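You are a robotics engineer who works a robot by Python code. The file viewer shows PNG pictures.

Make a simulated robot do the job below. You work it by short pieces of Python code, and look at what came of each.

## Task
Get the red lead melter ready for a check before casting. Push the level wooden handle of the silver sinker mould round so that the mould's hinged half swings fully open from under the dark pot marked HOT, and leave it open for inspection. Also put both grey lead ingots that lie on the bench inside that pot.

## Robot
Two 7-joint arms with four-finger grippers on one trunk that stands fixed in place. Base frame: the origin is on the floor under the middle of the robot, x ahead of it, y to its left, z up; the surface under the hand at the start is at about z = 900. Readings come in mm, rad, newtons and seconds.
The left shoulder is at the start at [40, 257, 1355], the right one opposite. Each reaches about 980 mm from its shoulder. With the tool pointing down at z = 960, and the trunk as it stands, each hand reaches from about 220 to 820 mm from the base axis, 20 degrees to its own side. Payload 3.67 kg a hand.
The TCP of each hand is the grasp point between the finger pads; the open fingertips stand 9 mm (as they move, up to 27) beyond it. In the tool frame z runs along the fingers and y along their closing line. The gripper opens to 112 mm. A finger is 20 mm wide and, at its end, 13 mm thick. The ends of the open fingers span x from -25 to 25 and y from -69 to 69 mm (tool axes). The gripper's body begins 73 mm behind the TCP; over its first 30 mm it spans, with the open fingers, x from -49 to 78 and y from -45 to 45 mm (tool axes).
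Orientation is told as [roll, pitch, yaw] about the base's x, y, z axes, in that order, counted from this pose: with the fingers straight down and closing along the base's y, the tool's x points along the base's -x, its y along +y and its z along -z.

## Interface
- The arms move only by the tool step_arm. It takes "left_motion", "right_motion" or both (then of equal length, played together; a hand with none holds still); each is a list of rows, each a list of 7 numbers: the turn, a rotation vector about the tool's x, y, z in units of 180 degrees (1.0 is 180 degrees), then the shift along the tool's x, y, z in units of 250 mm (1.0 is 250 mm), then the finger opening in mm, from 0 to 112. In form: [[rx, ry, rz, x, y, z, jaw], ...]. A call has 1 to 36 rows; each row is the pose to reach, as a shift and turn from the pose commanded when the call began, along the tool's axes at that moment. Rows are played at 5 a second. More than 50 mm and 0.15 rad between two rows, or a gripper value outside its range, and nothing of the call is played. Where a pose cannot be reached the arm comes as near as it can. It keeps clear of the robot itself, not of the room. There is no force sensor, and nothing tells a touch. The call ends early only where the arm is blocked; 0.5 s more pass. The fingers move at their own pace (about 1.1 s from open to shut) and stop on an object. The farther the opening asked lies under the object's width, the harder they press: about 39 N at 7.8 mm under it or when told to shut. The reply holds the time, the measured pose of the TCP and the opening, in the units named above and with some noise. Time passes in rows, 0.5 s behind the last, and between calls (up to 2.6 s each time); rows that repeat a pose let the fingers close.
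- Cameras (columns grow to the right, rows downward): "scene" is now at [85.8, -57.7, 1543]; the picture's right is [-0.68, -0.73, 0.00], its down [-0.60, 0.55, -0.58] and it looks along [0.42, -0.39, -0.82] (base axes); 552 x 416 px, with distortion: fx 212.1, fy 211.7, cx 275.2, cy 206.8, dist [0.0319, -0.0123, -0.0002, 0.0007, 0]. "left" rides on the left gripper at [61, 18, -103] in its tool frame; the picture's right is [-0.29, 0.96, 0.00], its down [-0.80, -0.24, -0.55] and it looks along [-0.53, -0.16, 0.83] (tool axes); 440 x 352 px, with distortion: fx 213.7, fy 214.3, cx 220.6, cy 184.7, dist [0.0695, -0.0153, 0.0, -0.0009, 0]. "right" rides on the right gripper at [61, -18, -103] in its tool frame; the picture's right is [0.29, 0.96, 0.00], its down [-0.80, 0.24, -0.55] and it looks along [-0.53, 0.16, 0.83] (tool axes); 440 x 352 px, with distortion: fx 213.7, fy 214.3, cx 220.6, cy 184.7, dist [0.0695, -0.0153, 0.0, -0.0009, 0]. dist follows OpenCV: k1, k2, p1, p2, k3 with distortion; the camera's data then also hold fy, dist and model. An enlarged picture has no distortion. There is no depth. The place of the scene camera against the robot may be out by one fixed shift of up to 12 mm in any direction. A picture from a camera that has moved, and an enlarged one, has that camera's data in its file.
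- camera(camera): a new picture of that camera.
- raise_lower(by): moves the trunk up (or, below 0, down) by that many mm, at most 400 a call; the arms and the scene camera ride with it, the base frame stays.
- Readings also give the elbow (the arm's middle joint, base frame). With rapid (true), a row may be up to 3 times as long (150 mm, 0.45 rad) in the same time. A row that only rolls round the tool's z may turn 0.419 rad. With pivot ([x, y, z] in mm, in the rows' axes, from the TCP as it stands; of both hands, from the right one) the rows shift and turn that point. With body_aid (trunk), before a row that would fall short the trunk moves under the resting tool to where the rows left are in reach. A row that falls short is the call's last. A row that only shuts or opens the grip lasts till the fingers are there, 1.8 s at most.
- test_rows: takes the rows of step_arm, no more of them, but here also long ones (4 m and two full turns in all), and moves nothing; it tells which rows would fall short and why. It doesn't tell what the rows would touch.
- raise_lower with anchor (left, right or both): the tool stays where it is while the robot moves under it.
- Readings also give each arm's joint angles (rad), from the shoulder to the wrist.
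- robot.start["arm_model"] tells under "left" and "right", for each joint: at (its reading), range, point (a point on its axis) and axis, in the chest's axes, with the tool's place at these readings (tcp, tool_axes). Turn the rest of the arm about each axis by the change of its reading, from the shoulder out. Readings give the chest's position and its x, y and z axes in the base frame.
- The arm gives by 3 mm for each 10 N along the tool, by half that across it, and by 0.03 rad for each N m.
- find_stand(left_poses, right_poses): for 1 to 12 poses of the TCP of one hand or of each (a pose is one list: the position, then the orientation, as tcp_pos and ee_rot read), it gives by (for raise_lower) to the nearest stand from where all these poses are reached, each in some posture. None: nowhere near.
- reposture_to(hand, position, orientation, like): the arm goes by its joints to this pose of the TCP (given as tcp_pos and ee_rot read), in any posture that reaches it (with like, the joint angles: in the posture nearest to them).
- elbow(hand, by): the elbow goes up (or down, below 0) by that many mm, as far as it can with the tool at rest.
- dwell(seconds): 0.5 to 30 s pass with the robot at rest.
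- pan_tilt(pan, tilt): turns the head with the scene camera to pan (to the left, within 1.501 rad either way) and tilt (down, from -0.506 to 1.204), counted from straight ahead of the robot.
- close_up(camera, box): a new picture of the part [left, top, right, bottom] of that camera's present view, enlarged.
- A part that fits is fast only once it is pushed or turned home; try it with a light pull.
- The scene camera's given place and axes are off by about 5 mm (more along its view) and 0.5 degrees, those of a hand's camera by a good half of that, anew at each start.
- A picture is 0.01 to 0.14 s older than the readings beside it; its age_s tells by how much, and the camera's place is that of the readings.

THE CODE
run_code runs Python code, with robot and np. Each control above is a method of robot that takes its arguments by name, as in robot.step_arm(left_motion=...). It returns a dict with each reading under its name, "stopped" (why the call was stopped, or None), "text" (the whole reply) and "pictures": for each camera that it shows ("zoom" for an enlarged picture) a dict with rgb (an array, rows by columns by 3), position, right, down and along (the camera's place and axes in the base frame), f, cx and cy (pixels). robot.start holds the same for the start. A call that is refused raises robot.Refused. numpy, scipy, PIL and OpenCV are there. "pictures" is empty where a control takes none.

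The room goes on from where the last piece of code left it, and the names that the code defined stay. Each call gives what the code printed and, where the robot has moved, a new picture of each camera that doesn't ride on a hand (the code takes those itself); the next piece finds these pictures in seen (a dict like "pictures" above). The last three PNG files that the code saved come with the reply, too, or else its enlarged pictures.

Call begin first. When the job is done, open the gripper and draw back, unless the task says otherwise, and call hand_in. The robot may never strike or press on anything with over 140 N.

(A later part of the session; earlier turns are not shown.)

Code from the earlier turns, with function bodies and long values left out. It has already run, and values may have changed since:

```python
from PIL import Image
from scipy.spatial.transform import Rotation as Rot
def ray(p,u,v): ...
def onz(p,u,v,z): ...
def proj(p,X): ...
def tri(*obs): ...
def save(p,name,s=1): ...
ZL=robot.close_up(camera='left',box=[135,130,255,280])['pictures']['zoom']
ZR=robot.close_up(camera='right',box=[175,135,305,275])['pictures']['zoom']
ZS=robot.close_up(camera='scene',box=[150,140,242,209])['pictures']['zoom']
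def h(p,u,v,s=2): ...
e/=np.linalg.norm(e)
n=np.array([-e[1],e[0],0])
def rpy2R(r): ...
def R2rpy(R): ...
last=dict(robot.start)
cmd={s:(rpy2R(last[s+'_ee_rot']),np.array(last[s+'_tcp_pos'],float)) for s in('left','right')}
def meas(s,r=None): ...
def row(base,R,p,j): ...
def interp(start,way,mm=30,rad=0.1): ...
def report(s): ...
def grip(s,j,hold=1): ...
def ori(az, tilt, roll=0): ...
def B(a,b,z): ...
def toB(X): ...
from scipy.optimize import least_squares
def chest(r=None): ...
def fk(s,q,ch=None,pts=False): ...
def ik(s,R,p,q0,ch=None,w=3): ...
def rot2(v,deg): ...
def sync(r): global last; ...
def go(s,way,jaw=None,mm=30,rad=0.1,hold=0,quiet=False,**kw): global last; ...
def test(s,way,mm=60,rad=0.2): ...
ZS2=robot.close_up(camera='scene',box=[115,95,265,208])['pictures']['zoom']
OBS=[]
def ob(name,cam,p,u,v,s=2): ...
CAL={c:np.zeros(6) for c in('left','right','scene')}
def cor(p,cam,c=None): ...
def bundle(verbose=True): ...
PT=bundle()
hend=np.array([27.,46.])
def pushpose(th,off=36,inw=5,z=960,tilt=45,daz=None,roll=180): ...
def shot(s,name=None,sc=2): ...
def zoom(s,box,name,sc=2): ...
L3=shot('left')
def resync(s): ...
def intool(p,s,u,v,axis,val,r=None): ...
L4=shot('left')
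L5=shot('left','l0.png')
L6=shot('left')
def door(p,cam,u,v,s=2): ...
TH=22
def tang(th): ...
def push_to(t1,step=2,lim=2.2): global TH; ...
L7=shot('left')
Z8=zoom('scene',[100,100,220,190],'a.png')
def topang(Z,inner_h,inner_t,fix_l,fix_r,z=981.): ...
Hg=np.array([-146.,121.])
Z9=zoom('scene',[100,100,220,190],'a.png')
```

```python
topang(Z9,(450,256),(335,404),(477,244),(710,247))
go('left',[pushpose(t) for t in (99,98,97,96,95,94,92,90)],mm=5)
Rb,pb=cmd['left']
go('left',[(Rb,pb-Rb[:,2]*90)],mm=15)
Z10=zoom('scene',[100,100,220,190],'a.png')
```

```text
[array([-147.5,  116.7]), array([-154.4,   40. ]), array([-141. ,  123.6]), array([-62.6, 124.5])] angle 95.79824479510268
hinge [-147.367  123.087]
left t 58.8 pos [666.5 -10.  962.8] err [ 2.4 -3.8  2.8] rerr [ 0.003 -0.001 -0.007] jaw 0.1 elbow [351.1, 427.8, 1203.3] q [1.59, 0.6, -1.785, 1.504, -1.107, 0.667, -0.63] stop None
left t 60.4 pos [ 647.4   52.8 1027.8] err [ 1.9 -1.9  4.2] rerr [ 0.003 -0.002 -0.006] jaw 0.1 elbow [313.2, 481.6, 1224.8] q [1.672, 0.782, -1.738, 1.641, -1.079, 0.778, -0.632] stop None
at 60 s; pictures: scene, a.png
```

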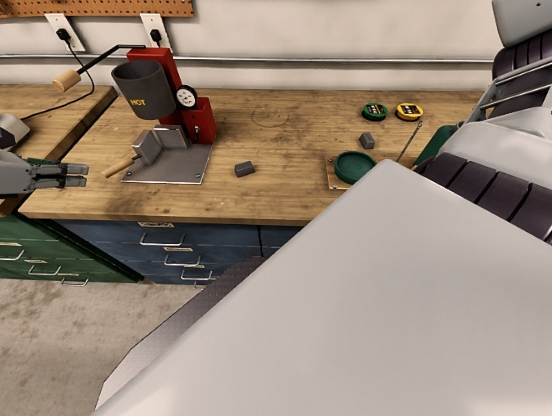

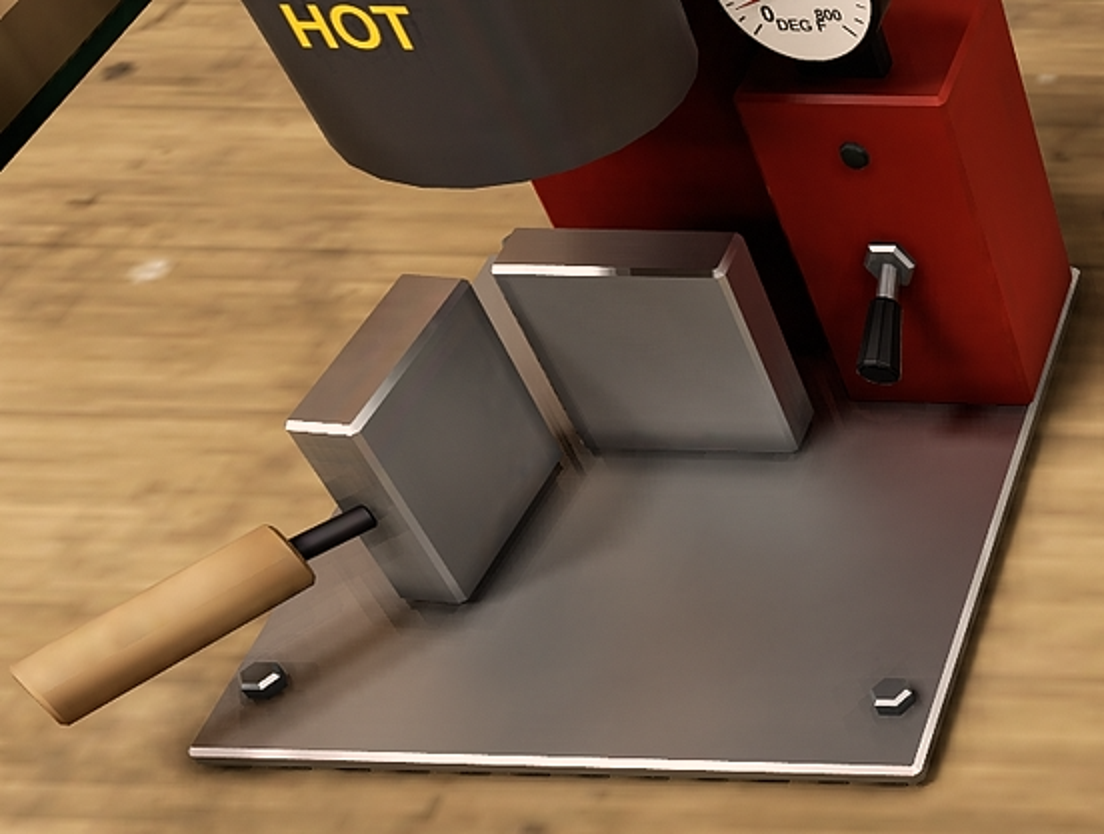

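```python
topang(Z10,(470,281),(354,430),(493,269),(721,272))
resync('left')
go('left',[(ori(-60,45,180),np.array([540,170,1110.]))],mm=25)
sync(robot.raise_lower(by=160))
w=[(ori(-50,30,180),np.array([560,60,1330.])),(ori(-45,25,180),np.array([670,-130,1320.]))]
if test('left',w):
    go('left',w,mm=30,jaw=112)
    L11=shot('left')
```

```text
[array([-146.4,  116.4]), array([-154.2,   39.4]), array([-141.1,  123.3]), array([-63.7, 124.4])] angle 96.59848328308232
hinge [-146.824  122.211]
left t 62.4 pos [ 539.2  170.8 1106.7] err [-0.8  0.8 -3.3] rerr [-0.003  0.001  0.004] jaw 0.1 elbow [167.1, 583.9, 1239.3] q [1.901, 1.274, -1.772, 2.122, -1.241, 0.848, -0.267] stop None
time: 64.8
left_tcp_pos: [540.1, 170.0, 1267.3]
left_ee_rot: [0.002, 0.786, 2.101]
left_grip_width: 0.1
left_joint angles: [1.939, 1.272, -1.806, 2.122, -1.229, 0.846, -0.269]
left_elbow: [168.3, 582.9, 1404.4]
right_tcp_pos: [471.0, -589.8, 1479.2]
right_ee_rot: [-0.004, -0.523, -0.164]
right_grip_width: 111.8
right_joint angles: [-0.086, 1.618, 0.841, 1.71, -1.588, 1.813, -2.841]
right_elbow: [67.1, -605.1, 1402.1]
trunk travel left (down, up): [-485.0, 29.0]
chest position: [4.8, -1.3, 1361.3]
chest axes: [[1.0, 0.0, -0.0034], [0.0, 1.0, 0.0009], [0.0034, -0.0009, 1.0]]
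head pan, tilt: [-0.747, 0.949]
every row is in reach
left t 67.9 pos [ 671.6 -128.1 1324.2] err [1.6 1.9 4.2] rerr [-0.005 -0.001 -0.005] jaw 112.1 elbow [364.0, 268.0, 1498.3] q [1.976, 0.122, -1.751, 1.176, -1.26, 1.18, 0.257] stop None
at 68 s; pictures: scene, l.png
```

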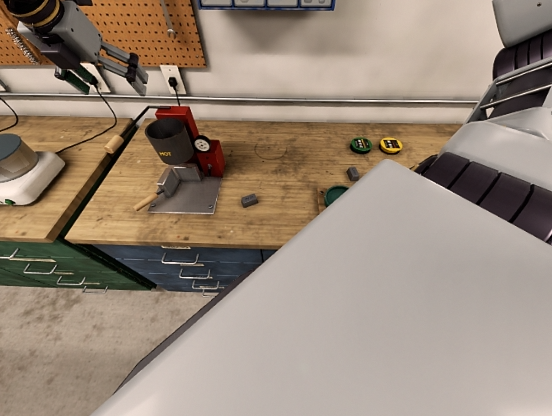

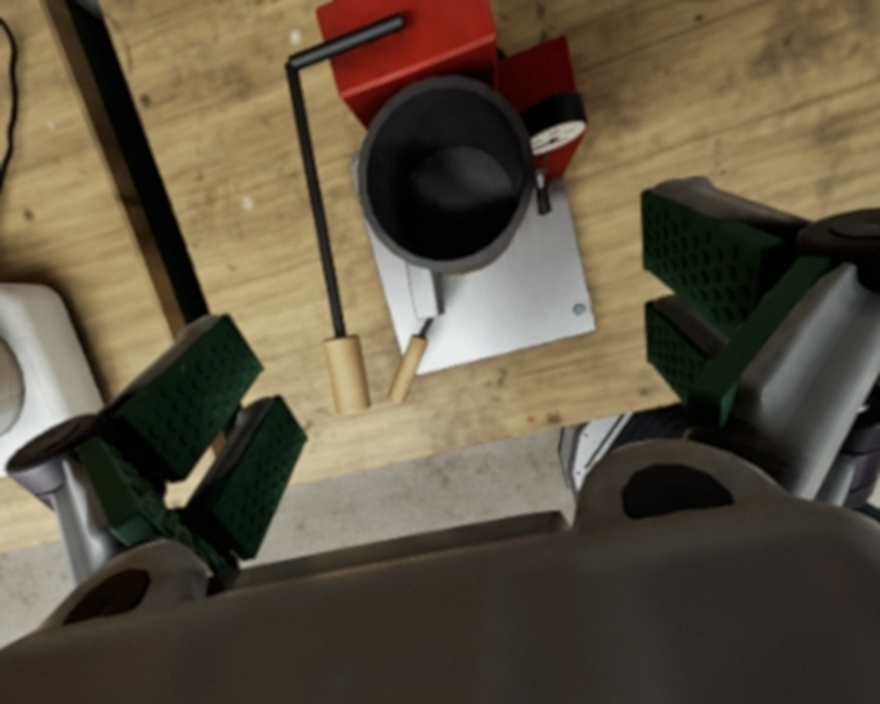

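```python
ZP1=zoom('left',[150,20,310,148],'a.png')
def bright(p,name,g=0.55,sc=2):
    a=(255*(p['rgb']/255.)**g).astype(np.uint8);Image.fromarray(a).resize((a.shape[1]*sc,a.shape[0]*sc),Image.BICUBIC).save(name)
bright(ZP1,'a.png')
resync('left')
w=[(ori(-45,32,180),np.array([610,-140,1290.]))]
if test('left',w):
    go('left',w,mm=30)
    L12=shot('left')
    u,v=proj(cor(L12,'left'),B(-103,120,1120));print(u,v)
    ZP2=zoom('left',[u-80,max(0,v-64),u+80,max(0,v-64)+128],'b.png');bright(ZP2,'b.png')
```

```text
every row is in reach
left t 69.0 pos [ 610.4 -142.  1288.2] err [ 0.4 -2.  -1.8] rerr [0.002 0.003 0.008] jaw 112.1 elbow [357.6, 306.3, 1513.3] q [2.025, 0.236, -1.826, 1.534, -1.401, 0.963, 0.541] stop None
185.67758067804903 89.47589262472532
at 69 s; pictures: scene, a.png, l.png, b.png
```

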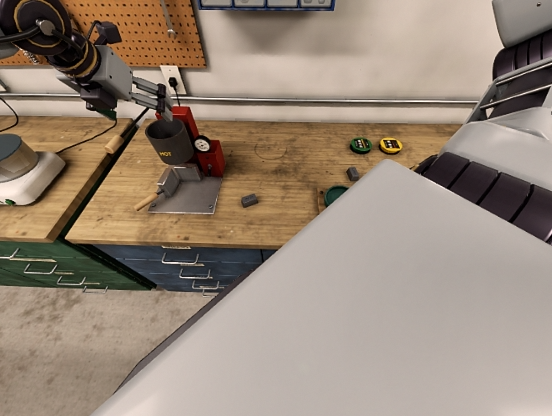

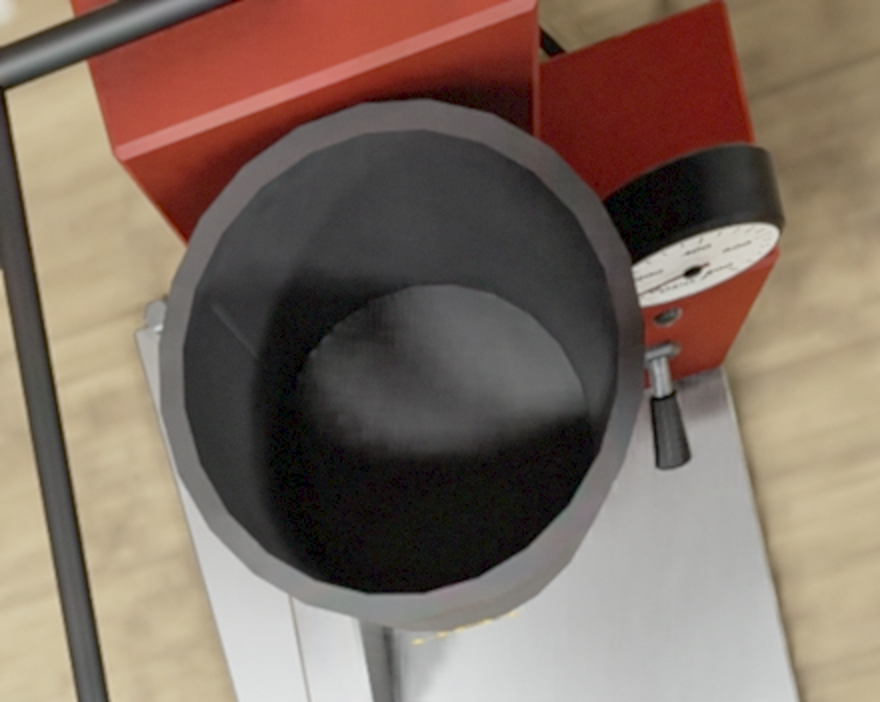

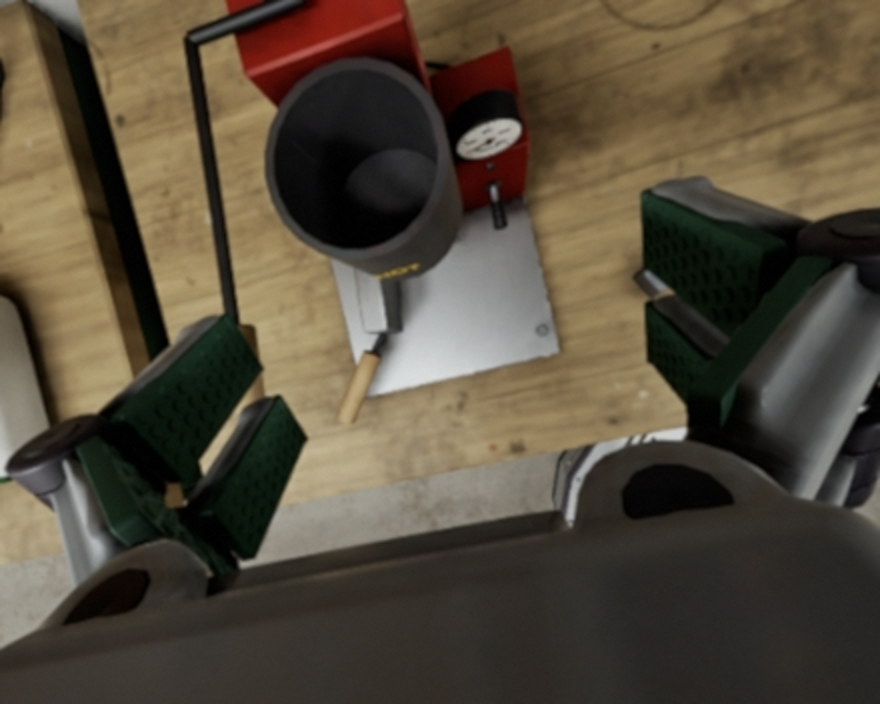

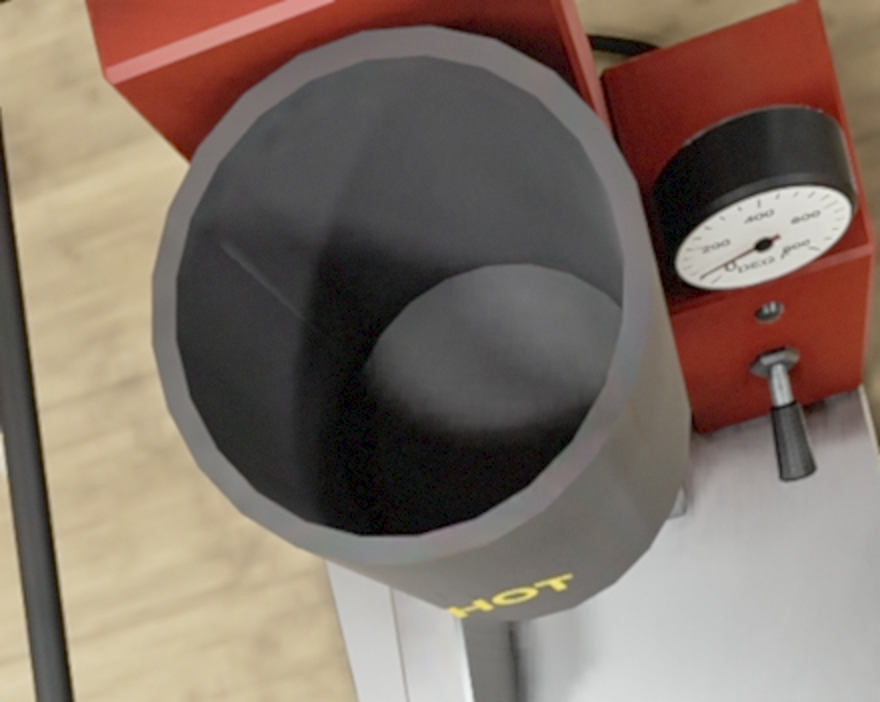

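```python
for nm,uv in dict(lamp=(668,317),sw=(673,463),colL=(117,154),dialc=(693,272)).items(): ob(nm,'left',ZP1,*uv)
for nm,uv in dict(lamp=(769,311),sw=(798,474),colL=(107,77),dialc=(764,245),box=(872,248)).items(): ob(nm,'left',ZP2,*uv)
ob('dialc','scene',ZS,617,37);ob('dialc','right',ZR,342,360)
for nm,uv in dict(boltR=(579,309),plateFR=(595,329)).items(): ob(nm,'left',L11,*uv)
for nm,uv in dict(boltR=(543,329),plateFR=(559,352)).items(): ob(nm,'left',L12,*uv)
for nm,uv in dict(boltL=(104,179),plateFL=(74,206),mtfr=(269,71),sw=(391,139)).items(): ob(nm,'left',L3,*uv)
for nm,uv in dict(boltL=(46,202),plateFL=(13,235),mtfr=(222,77),sw=(381,160)).items(): ob(nm,'left',L4,*uv)
for nm,uv in dict(boltL=(141,317),plateFL=(123,382),boltR=(606,242),plateFR=(655,313)).items(): ob(nm,'left',L7,*uv)
PT=bundle()
rim=[(ZP1,'left',[(400,131),(500,153),(570,214),(610,290),(616,370),(590,465),(540,535),(460,584),(380,592),(290,560),(225,494),(188,410),(186,330),(215,245),(280,172),(340,139)]),
     (ZP2,'left',[(420,56),(490,70),(560,120),(605,190),(623,280),(608,365),(560,450),(490,510),(400,536),(320,524),(240,476),(190,395),(176,310),(195,215),(255,128),(330,74)]),
     (ZR,'right',[(460,487),(530,505),(561,545),(530,596),(465,615),(400,598),(358,555),(385,510)]),
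     (ZL,'left',[(350,477),(420,495),(461,548),(430,595),(370,608),(300,587),(261,535),(290,492)])]
flo=[(ZP1,'left',[(440,284),(500,297),(550,333),(580,385),(375,298),(330,331),(301,372)]),(ZP2,'left',[(520,264),(575,276),(615,303),(450,277),(400,312),(370,360)])]
def fitpot(x):
    res=[]
    for L_,z in((rim,x[2]),(flo,x[4])):
        for p,c,uvs in L_:
            for uv in uvs: res.append(np.linalg.norm(onz(*h(cor(p,c),*uv),z)[:2]-x[:2])-x[3])
    return np.array(res)
r=least_squares(fitpot,[737,-199,1147,55,1035]);print(r.x,np.abs(r.fun).max(),r.fun.round(1));POT=r.x
print(toB(np.r_[POT[:3]]))
for uv in [(400,99),(160,370),(380,620),(640,330)]: print(np.linalg.norm(onz(*h(cor(ZP1,'left'),*uv),POT[2])[:2]-POT[:2]))
```

```text
{'left': array([-0.03, -0.03, -0.2 , -2.72,  0.39,  0.47]), 'right': array([ 0.22,  0.19,  0.21, -0.65,  1.6 , -2.58]), 'scene': array([-0.03, -0.13,  0.16, -1.62,  8.48,  1.67])} rms 0.352338179251711
boltR [ 576.7 -186.9  913.3] [  1.6  -1.7 913.3] [2.3, 1.2, 0.4, 1.2, 0.3, 1.2, 1.1, 0.9, 0.3]
boltL [724.9 -38.9 913.6] [-207.9   -1.3  913.6] [1.1, 0.3, 0.4, 0.7, 0.7, 2.3, 0.7, 0.8, 0.6]
plateFR [ 546.3 -176.4  907.1] [ 15.6 -30.7 907.1] [0.6, 0.9, 0.8, 1.0, 1.6, 0.7, 0.9, 0.9]
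plateFL [714.4  -8.9 907.9] [-221.8  -29.9  907.9] [1.1, 2.6, 0.9, 0.5, 1.5, 0.6, 0.5, 0.4]
hend [ 591.9 -235.5  952. ] [ 25.2  43.4 952. ] [2.0, 1.9, 1.3, 1.9, 1.2, 0.3]
mtfr [ 690.4 -206.9  985.1] [-64.6  92.9 985.1] [0.1, 1.3, 1.0, 0.1, 0.2, 0.8, 0.5, 0.2]
mtfl [ 745.2 -152.3  984.8] [-141.9   93.2  984.8] [0.5, 0.6, 0.3, 0.2, 0.7]
m2fr [ 709.2 -224.8  984.5] [-65.1 118.9 984.5] [0.7, 0.9, 0.6, 0.6, 0.1, 0.9]
sw [ 669.7 -251.4  954.2] [-18.4 109.7 954.2] [1.7, 2.2, 0.2, 0.3, 0.5, 0.7, 1.6, 0.9, 0.6, 0.6]
lamp [ 696.1 -277.9 1011.4] [ -18.3  147.1 1011.4] [0.5, 1.8, 0.3, 0.3, 1.0, 0.9, 0.5]
box [ 673.2 -302.6 1029.9] [  15.3  148.3 1029.9] [2.3, 0.8, 1.1, 2.4, 0.8]
i1a [ 496.2 -278.6  926.3] [123.3   6.1 926.3] [1.4, 1.4]
i1b [ 480.2 -327.2  928. ] [169.   29.1 928. ] [0.6, 0.6]
i1c [ 504.2 -335.8  928.1] [158.2  52.1 928.1] [0.4, 0.4]
i1d [ 520.3 -287.1  927.4] [112.3  29.2 927.4] [0.3, 0.3]
colL [ 816.1 -206.4 1155.9] [-153.7  181.6 1155.9] [0.4, 0.4]
dialc [ 692.1 -273.  1071.8] [ -18.9  140.8 1071.8] [0.4, 0.7, 0.6, 1.4]
[ 736.619 -197.102 1149.81    50.824 1049.429] 4.367981303406502 [ 0.4  0.3 -0.1  0.5  0.1  0.1  0.8  1.2  0.8  0.1 -0.2  0.9  1.2  1.3  1.1  1.2  0.9  1.2  0.9  0.8  0.7  0.3  0.1  0.5  0.6  0.3  0.8  0.6  0.3  0.  -0.5
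  0.4 -4.3 -4.4 -0.   1.2 -0.3 -3.6  2.3 -0.6  0.6 -0.6 -1.  -2.4 -2.7 -2.3  1.9  1.4 -0.4 -0.6 -0.8 -1.4 -0.1 -0.4 -0.8  0.4  0.1 -0.7  1.1  1.1 -0.3]
[-104.2  118.7 1149.8]
57.89418510618023
57.79332364687464
58.24637503288804
56.38502045254718
at 69 s; pictures: none, as the robot has not moved
```

```python
resync('left');resync('right')
w=[(ori(-60,55,180),np.array([600,20,1310.])),(ori(-70,70,180),np.array([660,90,1280.]))]
if test('left',w): go('left',w,mm=35)
I1=np.mean([PT[k] for k in('i1a','i1b','i1c','i1d')],0)
d=(PT['i1b']-PT['i1a'])+(PT['i1c']-PT['i1d']);az1=np.degrees(np.arctan2(d[1],d[0]));print(I1,az1)
resync('right')
w=[(ori(-50,10),np.array([480,-420,1280.])),(ori(az1,0),np.array([I1[0],I1[1],1060.]))]
if test('right',w+[(ori(az1,0),np.array([I1[0],I1[1],930.]))]):
    go('right',w,mm=30,jaw=70)
    R2=shot('right')
```

```text
every row is in reach
left t 71.3 pos [ 656.5   91.5 1280.3] err [-3.5  1.5  0.3] rerr [ 0.002 -0.001 -0.008] jaw 112.1 elbow [261.3, 530.2, 1336.5] q [1.421, 0.976, -1.401, 1.716, -0.791, 0.632, -0.937] stop None
[ 500.226 -307.183  927.451] -108.29885323176448
every row is in reach
right t 75.8 pos [ 505.7 -305.2 1063.6] err [5.5 2.  3.6] rerr [ 0.001 -0.004 -0.003] jaw 70.1 elbow [227.1, -536.4, 1474.7] q [-0.908, 2.185, 0.59, 1.983, -1.375, 1.058, -0.454] stop None
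at 76 s; pictures: scene, r.png
```

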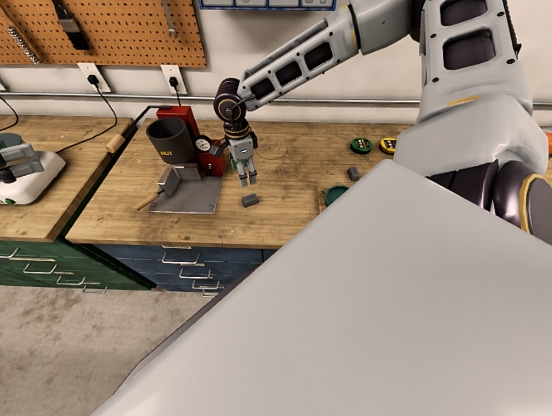

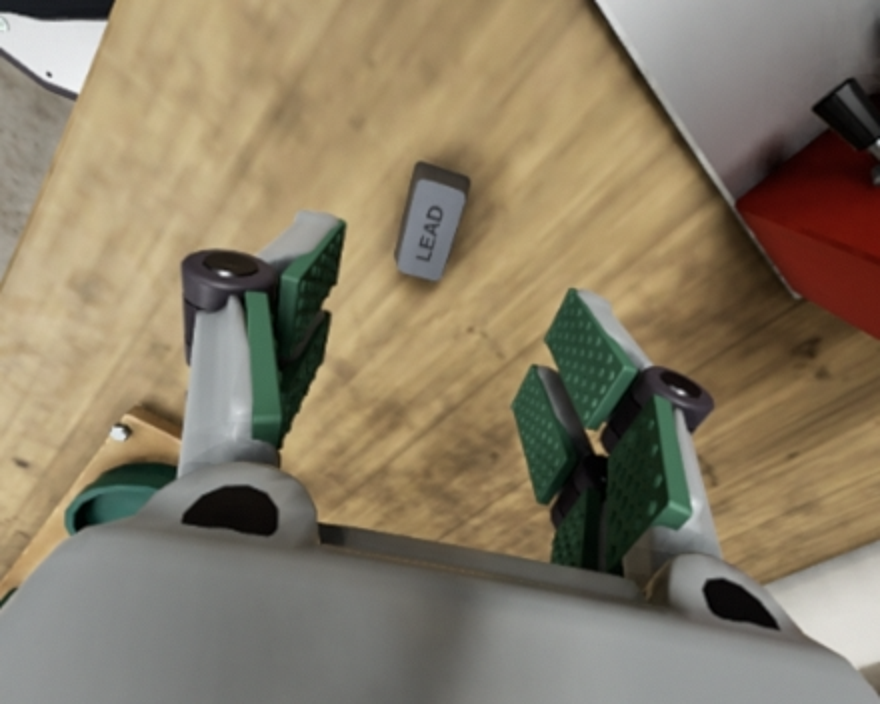

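```python
def settle(s,R,p,n=2,tol=1.2,mm=20):
    for i in range(n):
        resync(s)
        if i>0 and np.linalg.norm(cmd[s][1]-p)<tol: break
        go(s,[(R,np.array(p,float))],mm=mm,quiet=True)
    report(s)
ZI1=zoom('right',[175,72,260,148],'a.png')
settle('right',ori(az1,0),[I1[0],I1[1],985])
R3=shot('right')
u,v=proj(cor(R3,'right'),I1);print(u,v)
ZI2=zoom('right',[u-60,v-48,u+60,v+48],'b.png')
```

```text
right t 77.7 pos [ 499.8 -307.9  985.1] err [0. 0. 0.] rerr [0. 0. 0.] jaw 70.1 elbow [262.9, -511.2, 1464.0] q [-1.026, 2.288, 0.494, 1.93, -1.419, 0.855, -0.421] stop None
221.404009546222 136.9283507888975
at 78 s; pictures: scene, a.png, r.png, b.png
```

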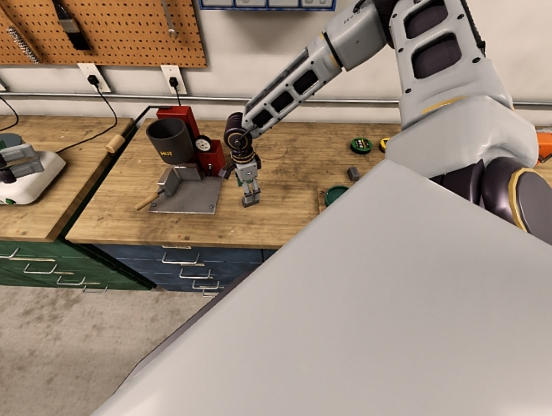

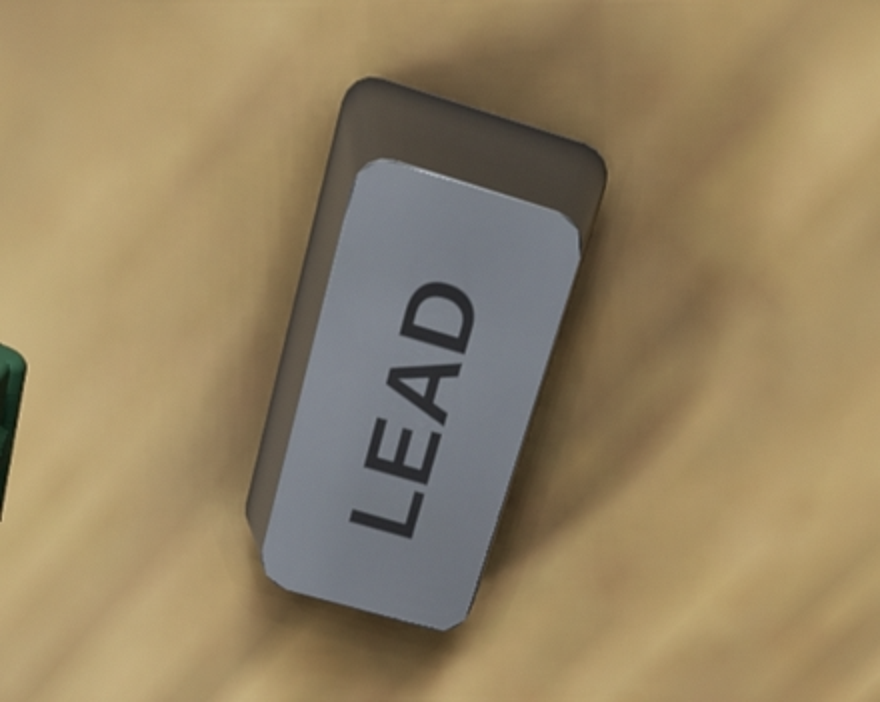

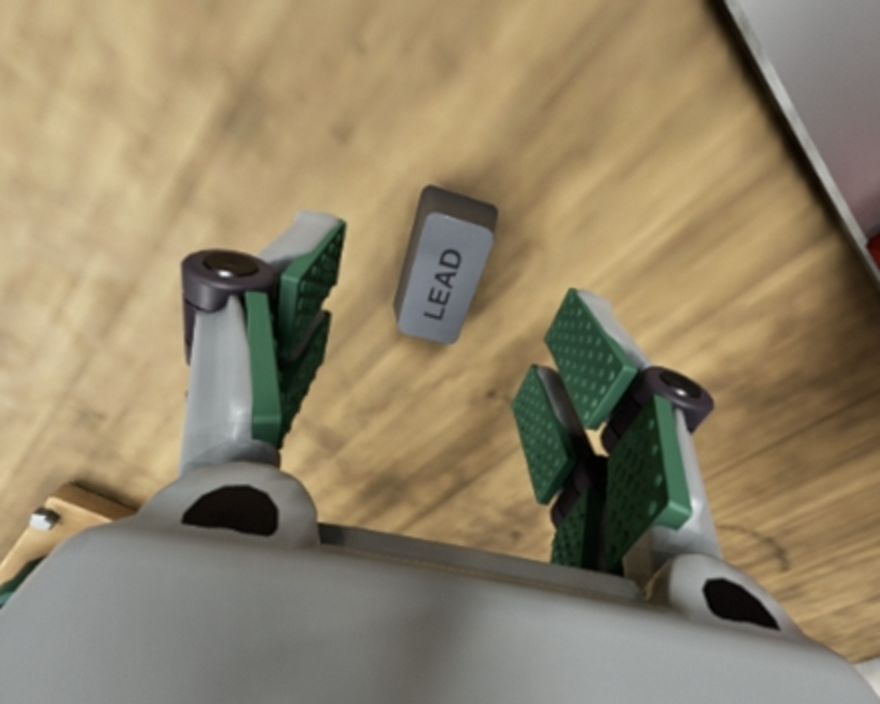

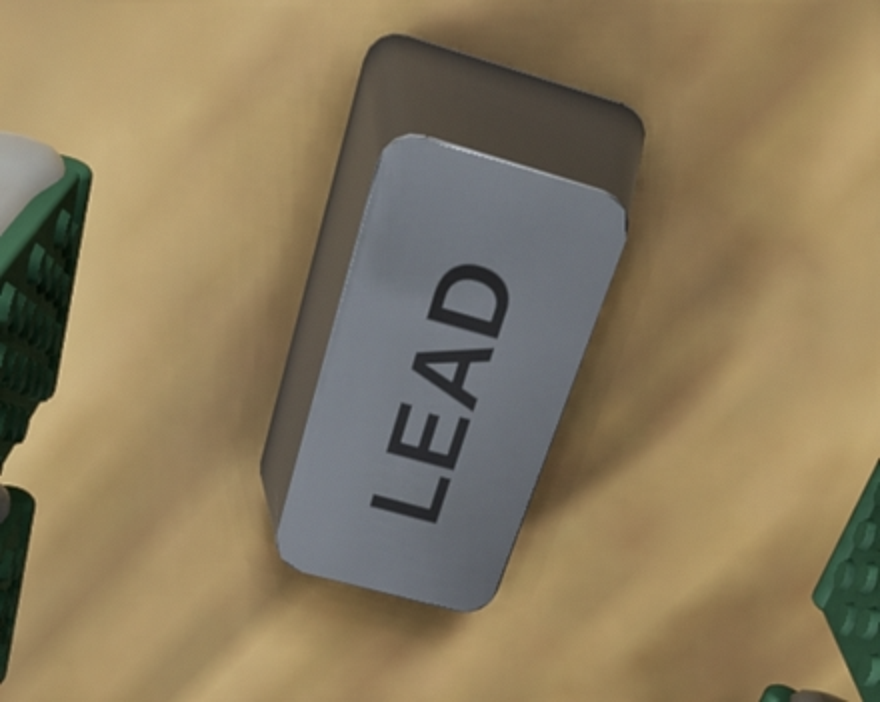

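```python
for nm,a,b in [('i1a',(361,151),(387,126)),('i1b',(255,584),(271,566)),('i1c',(462,636),(488,619)),('i1d',(590,224),(638,201))]:
    ob(nm,'right',ZI1,*a);ob(nm,'right',ZI2,*b)
for nm,a,b,c_ in [('i1A',(349,69),(371,26),(897,594)),('i1D',(615,153),(654,111),None)]:
    ob(nm,'right',ZI1,*a);ob(nm,'right',ZI2,*b)
    if c_: ob(nm,'scene',ZS2,*c_)
PT=bundle(False)
for k in('i1a','i1b','i1c','i1d','i1A','i1D','boltR','plateFR'): print(k,PT[k],tri(*[(cor(o[2],o[1]),o[3],o[4]) for o in OBS if o[0]==k])[1])
print(CAL)
I1=np.mean([PT[k] for k in('i1a','i1b','i1c','i1d')],0)
d=(PT['i1b']-PT['i1a'])+(PT['i1c']-PT['i1d']);az1=np.degrees(np.arctan2(d[1],d[0]));print(I1,az1)
for uv in [(346,223),(573,290),(545,338),(330,312),(532,366),(513,405)]:
    print(uv,intool(R3,'right',uv[0]/2,uv[1]/2,1,-35 if uv[0]<400 else 35))
```

```text
i1a [ 494.672 -280.243  928.505] [2.1, 1.3, 0.6, 0.8]
i1b [ 478.961 -328.568  930.165] [1.2, 0.7, 0.7, 0.3]
i1c [ 503.922 -336.818  929.384] [0.6, 0.7, 0.2, 0.5]
i1d [ 519.843 -288.4    928.754] [0.6, 0.4, 0.1, 0.4]
i1A [ 492.639 -275.352  904.053] [0.4, 0.6, 0.3]
i1D [ 523.804 -284.404  909.067] [0.1, 0.1]
boltR [ 576.619 -187.194  913.562] [2.5, 1.5, 0.3, 1.1, 0.6, 1.3, 1.2, 0.8, 0.2]
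plateFR [ 546.149 -176.619  907.315] [0.8, 1.4, 0.7, 1.5, 1.7, 0.7, 1.0, 1.0]
{'left': array([-0.001, -0.001, -0.004, -2.562,  0.284, -0.122]), 'right': array([-0.002,  0.005,  0.004, -1.5  , -1.806, -2.033]), 'scene': array([-0.002, -0.004, -0.   ,  0.622,  6.578,  0.657])}
[ 499.35  -308.507  929.202] -108.10601850662623
(346, 223) [ 26.71  -35.      8.613]
(573, 290) [22.98  35.    20.532]
(545, 338) [ 3.547 35.    23.122]
(330, 312) [  1.598 -35.      6.346]
(532, 366) [-7.874 35.    22.315]
(513, 405) [-25.948  35.     21.889]
at 78 s; pictures: none, as the robot has not moved
```

```python
grip('right',55)
settle('right',ori(az1,0),[I1[0],I1[1],939],mm=10)
grip('right',12,hold=3)
R4=shot('right','r0.png')
go('right',[(cmd['right'][0],cmd['right'][1]+[0,0,60])],mm=12)
R5=shot('right')
u,v=proj(seen['scene'],meas('right')[1])
Z=zoom('scene',[u-50,v-50,u+50,v+26],'a.png')
```

```text
right t 78.5 pos [ 499.  -308.6  984.1] err [-0.8 -0.7 -1. ] rerr [0. 0. 0.] jaw 55.1 elbow [261.4, -512.9, 1469.9] q [-1.028, 2.288, 0.494, 1.93, -1.417, 0.855, -0.422] stop None
right t 80.9 pos [ 501.2 -306.1  938.2] err [ 1.9  2.4 -0.8] rerr [-0.     0.003  0.004] jaw 55.1 elbow [284.1, -496.4, 1444.1] q [-1.14, 2.346, 0.492, 1.864, -1.445, 0.771, -0.408] stop None
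right t 82.3 pos [ 500.4 -307.4  938.2] err [ 1.1  1.1 -0.8] rerr [ 0.    -0.003 -0.002] jaw 30.4 elbow [286.6, -496.9, 1445.9] q [-1.136, 2.344, 0.487, 1.871, -1.456, 0.761, -0.394] stop None
right t 83.8 pos [ 500.8 -307.3  998.8] err [ 1.5  1.2 -0.2] rerr [ 0.001 -0.001 -0.002] jaw 30.4 elbow [255.7, -511.6, 1473.1] q [-0.993, 2.276, 0.496, 1.944, -1.405, 0.881, -0.433] stop None
at 84 s; pictures: scene, r0.png, r.png, a.png
```

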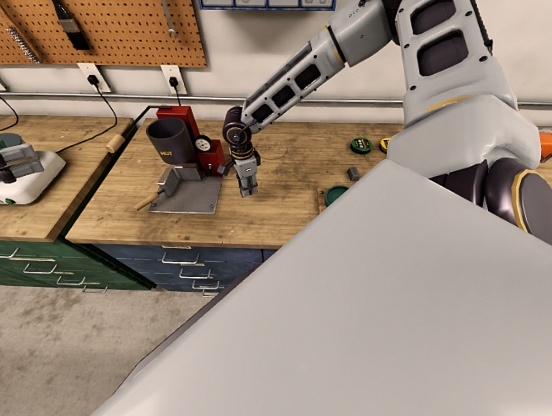

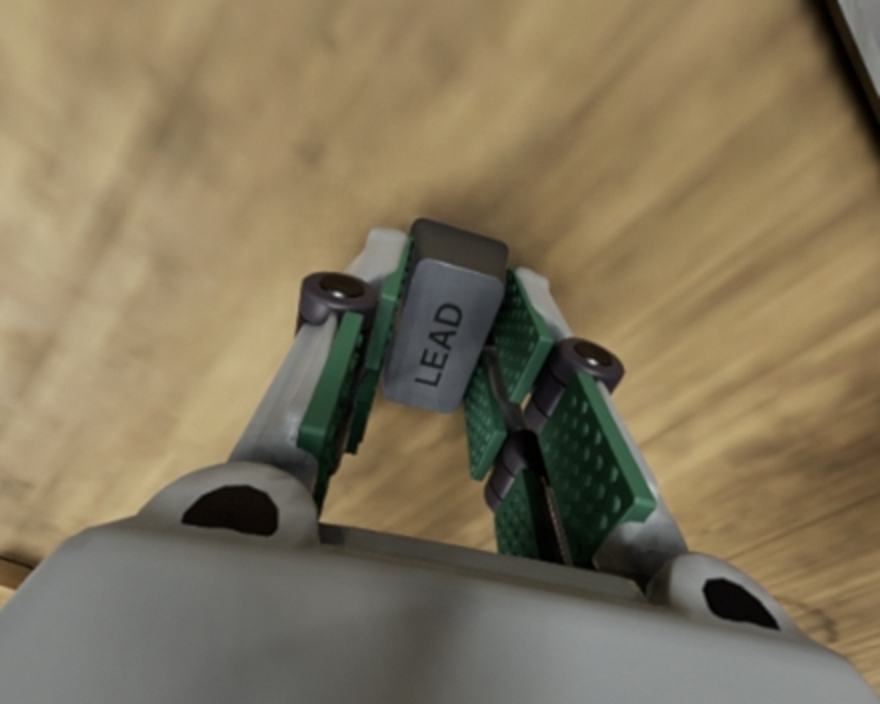

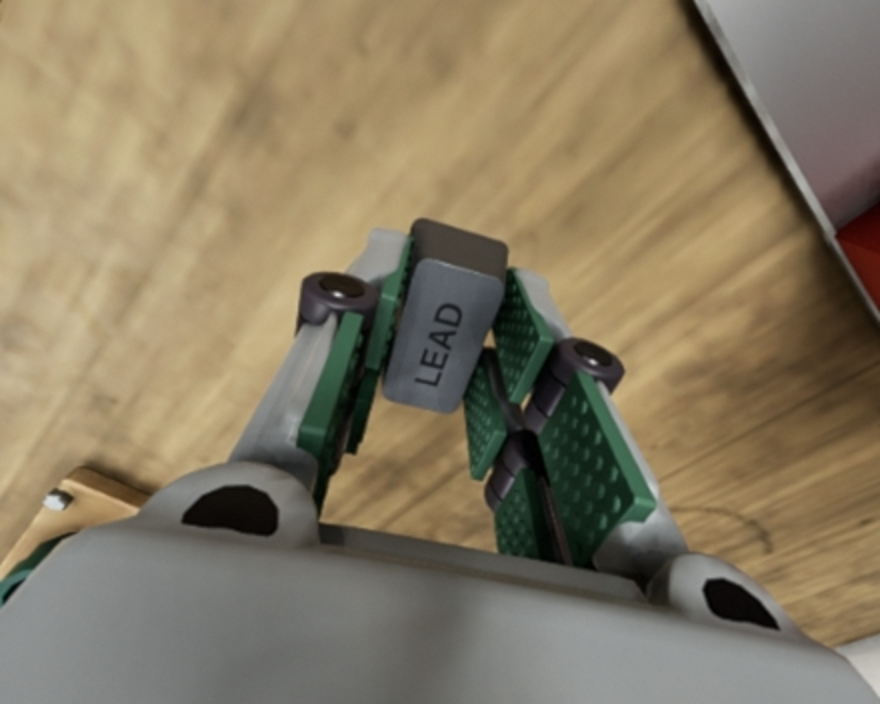

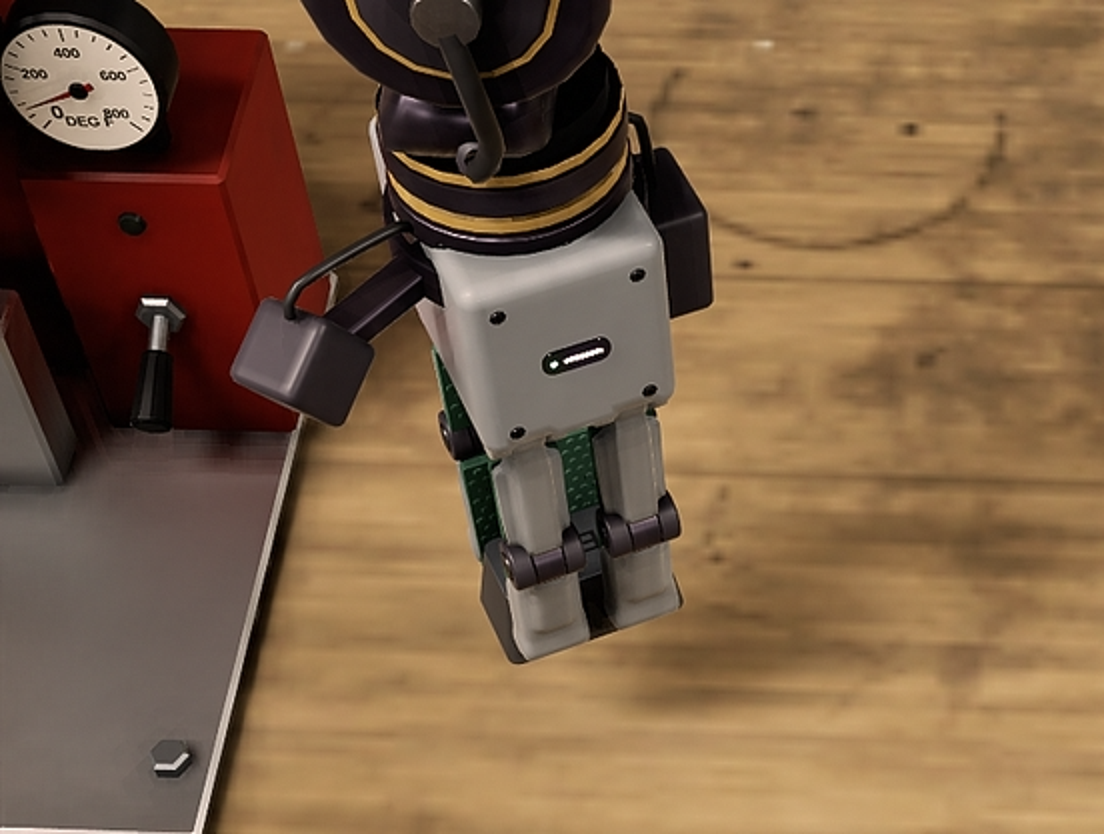

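```python
Rp=ori(-45,0)
resync('right')
w=[(ori(az1,0),np.array([505,-305,1120.])),(ori(-70,0),np.array([560,-290,1240.])),(Rp,np.array([POT[0],POT[1],1235.]))]
if test('right',w+[(Rp,np.array([POT[0],POT[1],1085.]))]):
    go('right',w,mm=22,rad=0.08)
    settle('right',Rp,[POT[0],POT[1],1205.],mm=10)
    R6=shot('right');L13=shot('left')
    u,v=proj(cor(L13,'left'),[POT[0],POT[1],1215]);print(u,v)
    ZH=zoom('left',[u-65,max(0,v-52),u+65,max(0,v-52)+104],'a.png')
```

```text
right hand would fall short: row 10, 11, 12, 13, 14 (row 10: joint 1, 2 at its end (1 is at the shoulder); short by 12.0 mm and 0.017 rad; another posture of the arm reaches the last pose; with body_aid the robot looks for a place from which the rows are in reach)
at 84 s; pictures: scene
```

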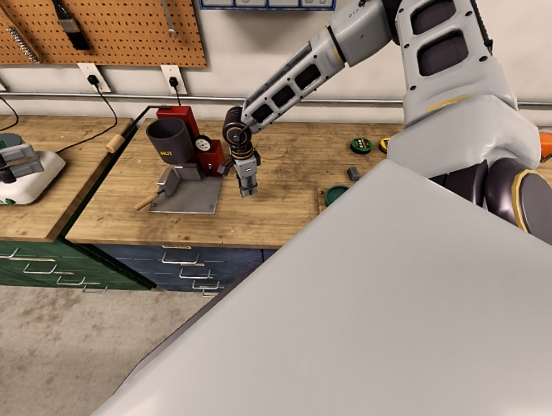

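```python
w=[(ori(az1,0),np.array([495,-320,1100.])),(ori(-70,0),np.array([400,-440,1270.]))]
if test('right',w): go('right',w,mm=22,rad=0.08)
q=np.array(last['right_joint angles']);Rn,pn=fk('right',q)
for q1 in (1.2,1.5,1.8,2.1):
    q0=q.copy();q0[0]=q1;q0[1]=np.pi-q[1];q0[2]=q[2]-(q1-q[0])
    qq=q0
    for _ in range(3): qq,er=ik('right',Rn,pn,qq)
    path=[fk('right',q+(qq-q)*t,pts=True) for t in np.linspace(0,1,11)]
    print(qq,round(er,1),'dev',max(np.linalg.norm(x[1]-pn) for x in path).round(0),'zmin',min(x[1][2] for x in path).round(0),'elbow',path[-1][2][3])
    qp,er=ik('right',Rp,np.array([POT[0],POT[1],1085.]),qq);print('   pot',qp,round(er,1),fk('right',qp,pts=True)[2][3])
```

```text
every row is in reach
right t 88.1 pos [ 397.1 -440.6 1266.2] err [-2.9 -0.6 -3.8] rerr [-0.001 -0.    -0.004] jaw 30.4 elbow [68.7, -609.2, 1328.3] q [-0.077, 1.433, 0.478, 2.152, -1.47, 1.979, -1.353] stop None
[ 1.168  1.651 -0.848  2.152 -1.368  1.819 -1.379] 0.0 dev 22.0 zmin 1270.0 elbow [  44.862 -608.807 1386.577]
   pot [ 1.356  0.392 -1.292  0.926 -1.847  1.604 -1.854] 0.2 [ 371.117 -362.146 1301.903]
[ 1.47   1.637 -1.138  2.152 -1.383  1.842 -1.374] 0.0 dev 23.0 zmin 1270.0 elbow [  47.707 -609.168 1378.128]
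   pot [ 1.423  0.405 -1.435  0.926 -1.725  1.549 -1.842] 0.2 [ 372.934 -365.626 1319.899]
[ 1.774  1.631 -1.433  2.152 -1.394  1.86  -1.371] 0.0 dev 25.0 zmin 1270.0 elbow [  49.928 -609.288 1371.763]
   pot [ 1.496  0.409 -1.588  0.926 -1.598  1.491 -1.837] 0.2 [ 374.653 -366.672 1339.218]
[ 2.078  1.631 -1.729  2.152 -1.405  1.876 -1.368] 0.0 dev 26.0 zmin 1270.0 elbow [  52.023 -609.284 1365.929]
   pot [ 1.568  0.403 -1.741  0.926 -1.469  1.431 -1.839] 0.2 [ 376.141 -364.994 1358.589]
at 88 s; pictures: scene
```

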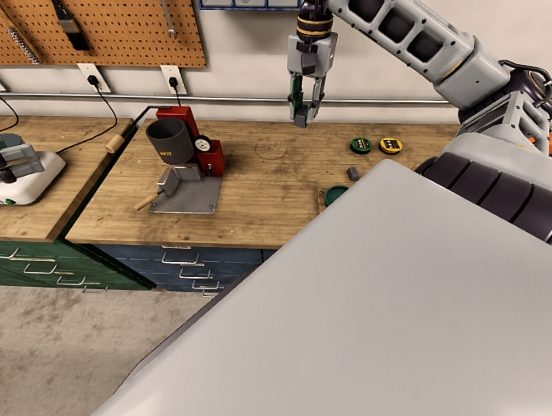

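```python
r=robot.reposture_to(hand='right',position=last['right_tcp_pos'],orientation=last['right_ee_rot'],like=[1.774,1.631,-1.433,2.152,-1.394,1.86,-1.371])
sync(r)
w=[(ori(-60,0),np.array([560,-320,1250.])),(Rp,np.array([POT[0],POT[1],1240.]))]
ok=test('right',w+[(Rp,np.array([POT[0],POT[1],1085.]))])
R6=shot('right')
```

```text
time: 95.4
left_tcp_pos: [656.5, 90.2, 1281.3]
left_ee_rot: [-0.013, 1.221, 1.904]
left_grip_width: 112.1
left_joint angles: [1.491, 0.979, -1.45, 1.717, -0.757, 0.63, -0.932]
left_elbow: [262.6, 528.8, 1339.4]
right_tcp_pos: [397.4, -440.6, 1267.2]
right_ee_rot: [0.0, -0.005, -1.223]
right_grip_width: 30.4
right_joint angles: [1.033, 1.653, -0.682, 2.142, -1.344, 1.838, -1.382]
right_elbow: [46.6, -608.9, 1377.2]
trunk travel left (down, up): [-485.0, 29.0]
chest position: [6.2, -2.0, 1350.7]
chest axes: [[1.0, 0.0, -0.0041], [0.0, 1.0, 0.0011], [0.0041, -0.0011, 1.0]]
head pan, tilt: [-0.747, 0.949]
every row is in reach
at 95 s; pictures: scene, r.png
```

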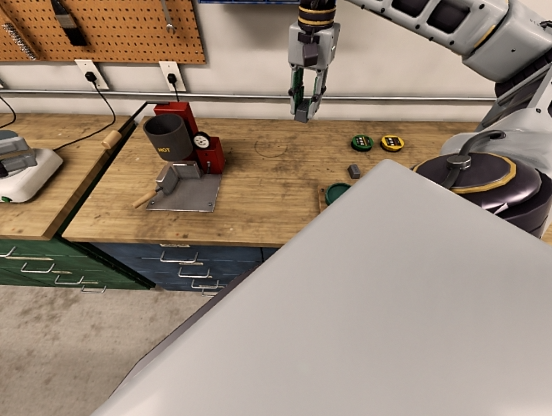

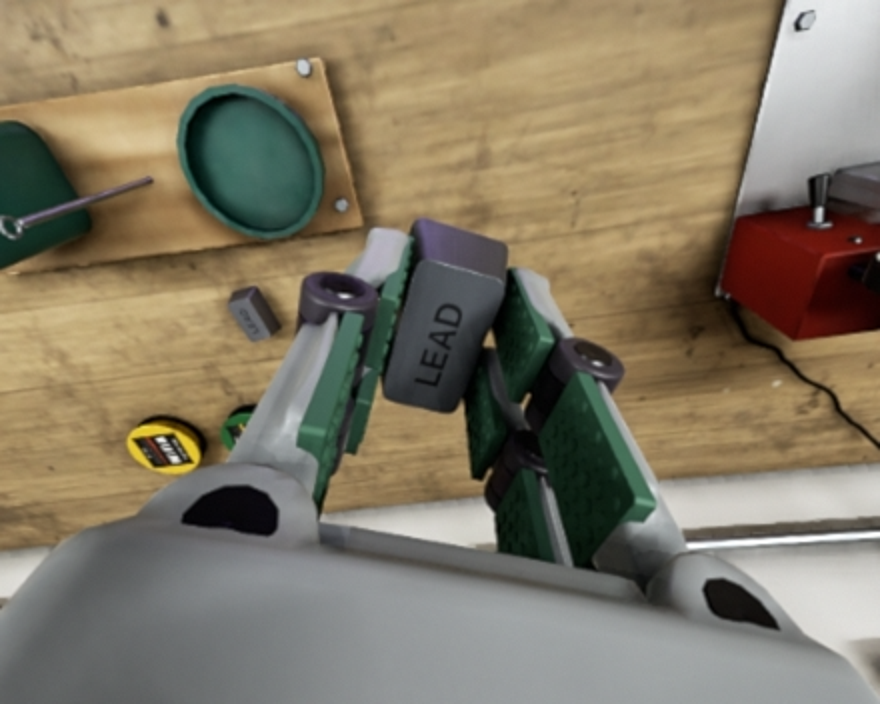

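```python
ZJ0=zoom('right',[0,70,170,206],'b.png')
go('right',w,mm=22,rad=0.08)
settle('right',Rp,[POT[0],POT[1],1205.],mm=10)
R7=shot('right');L13=robot.camera(camera='left')['pictures']['left']
u,v=proj(cor(L13,'left'),[POT[0],POT[1],1215]);print(u,v)
ZH=zoom('left',[u-80,max(0,v-64),u+80,max(0,v-64)+128],'a.png')
```

```text
right t 100.5 pos [ 736.7 -198.3 1240.3] err [ 0.1 -1.2  0.3] rerr [ 0.002  0.002 -0.001] jaw 30.4 elbow [373.0, -365.4, 1376.1] q [1.651, 0.401, -1.374, 0.923, -1.648, 1.792, -1.836] stop None
right t 102.4 pos [ 736.  -196.4 1204.4] err [0. 0. 0.] rerr [0. 0. 0.] jaw 30.4 elbow [370.4, -373.9, 1362.3] q [1.604, 0.426, -1.386, 0.969, -1.658, 1.745, -1.817] stop None
227.63692755953102 52.048220107827746
at 102 s; pictures: scene, b.png, r.png, a.png
```

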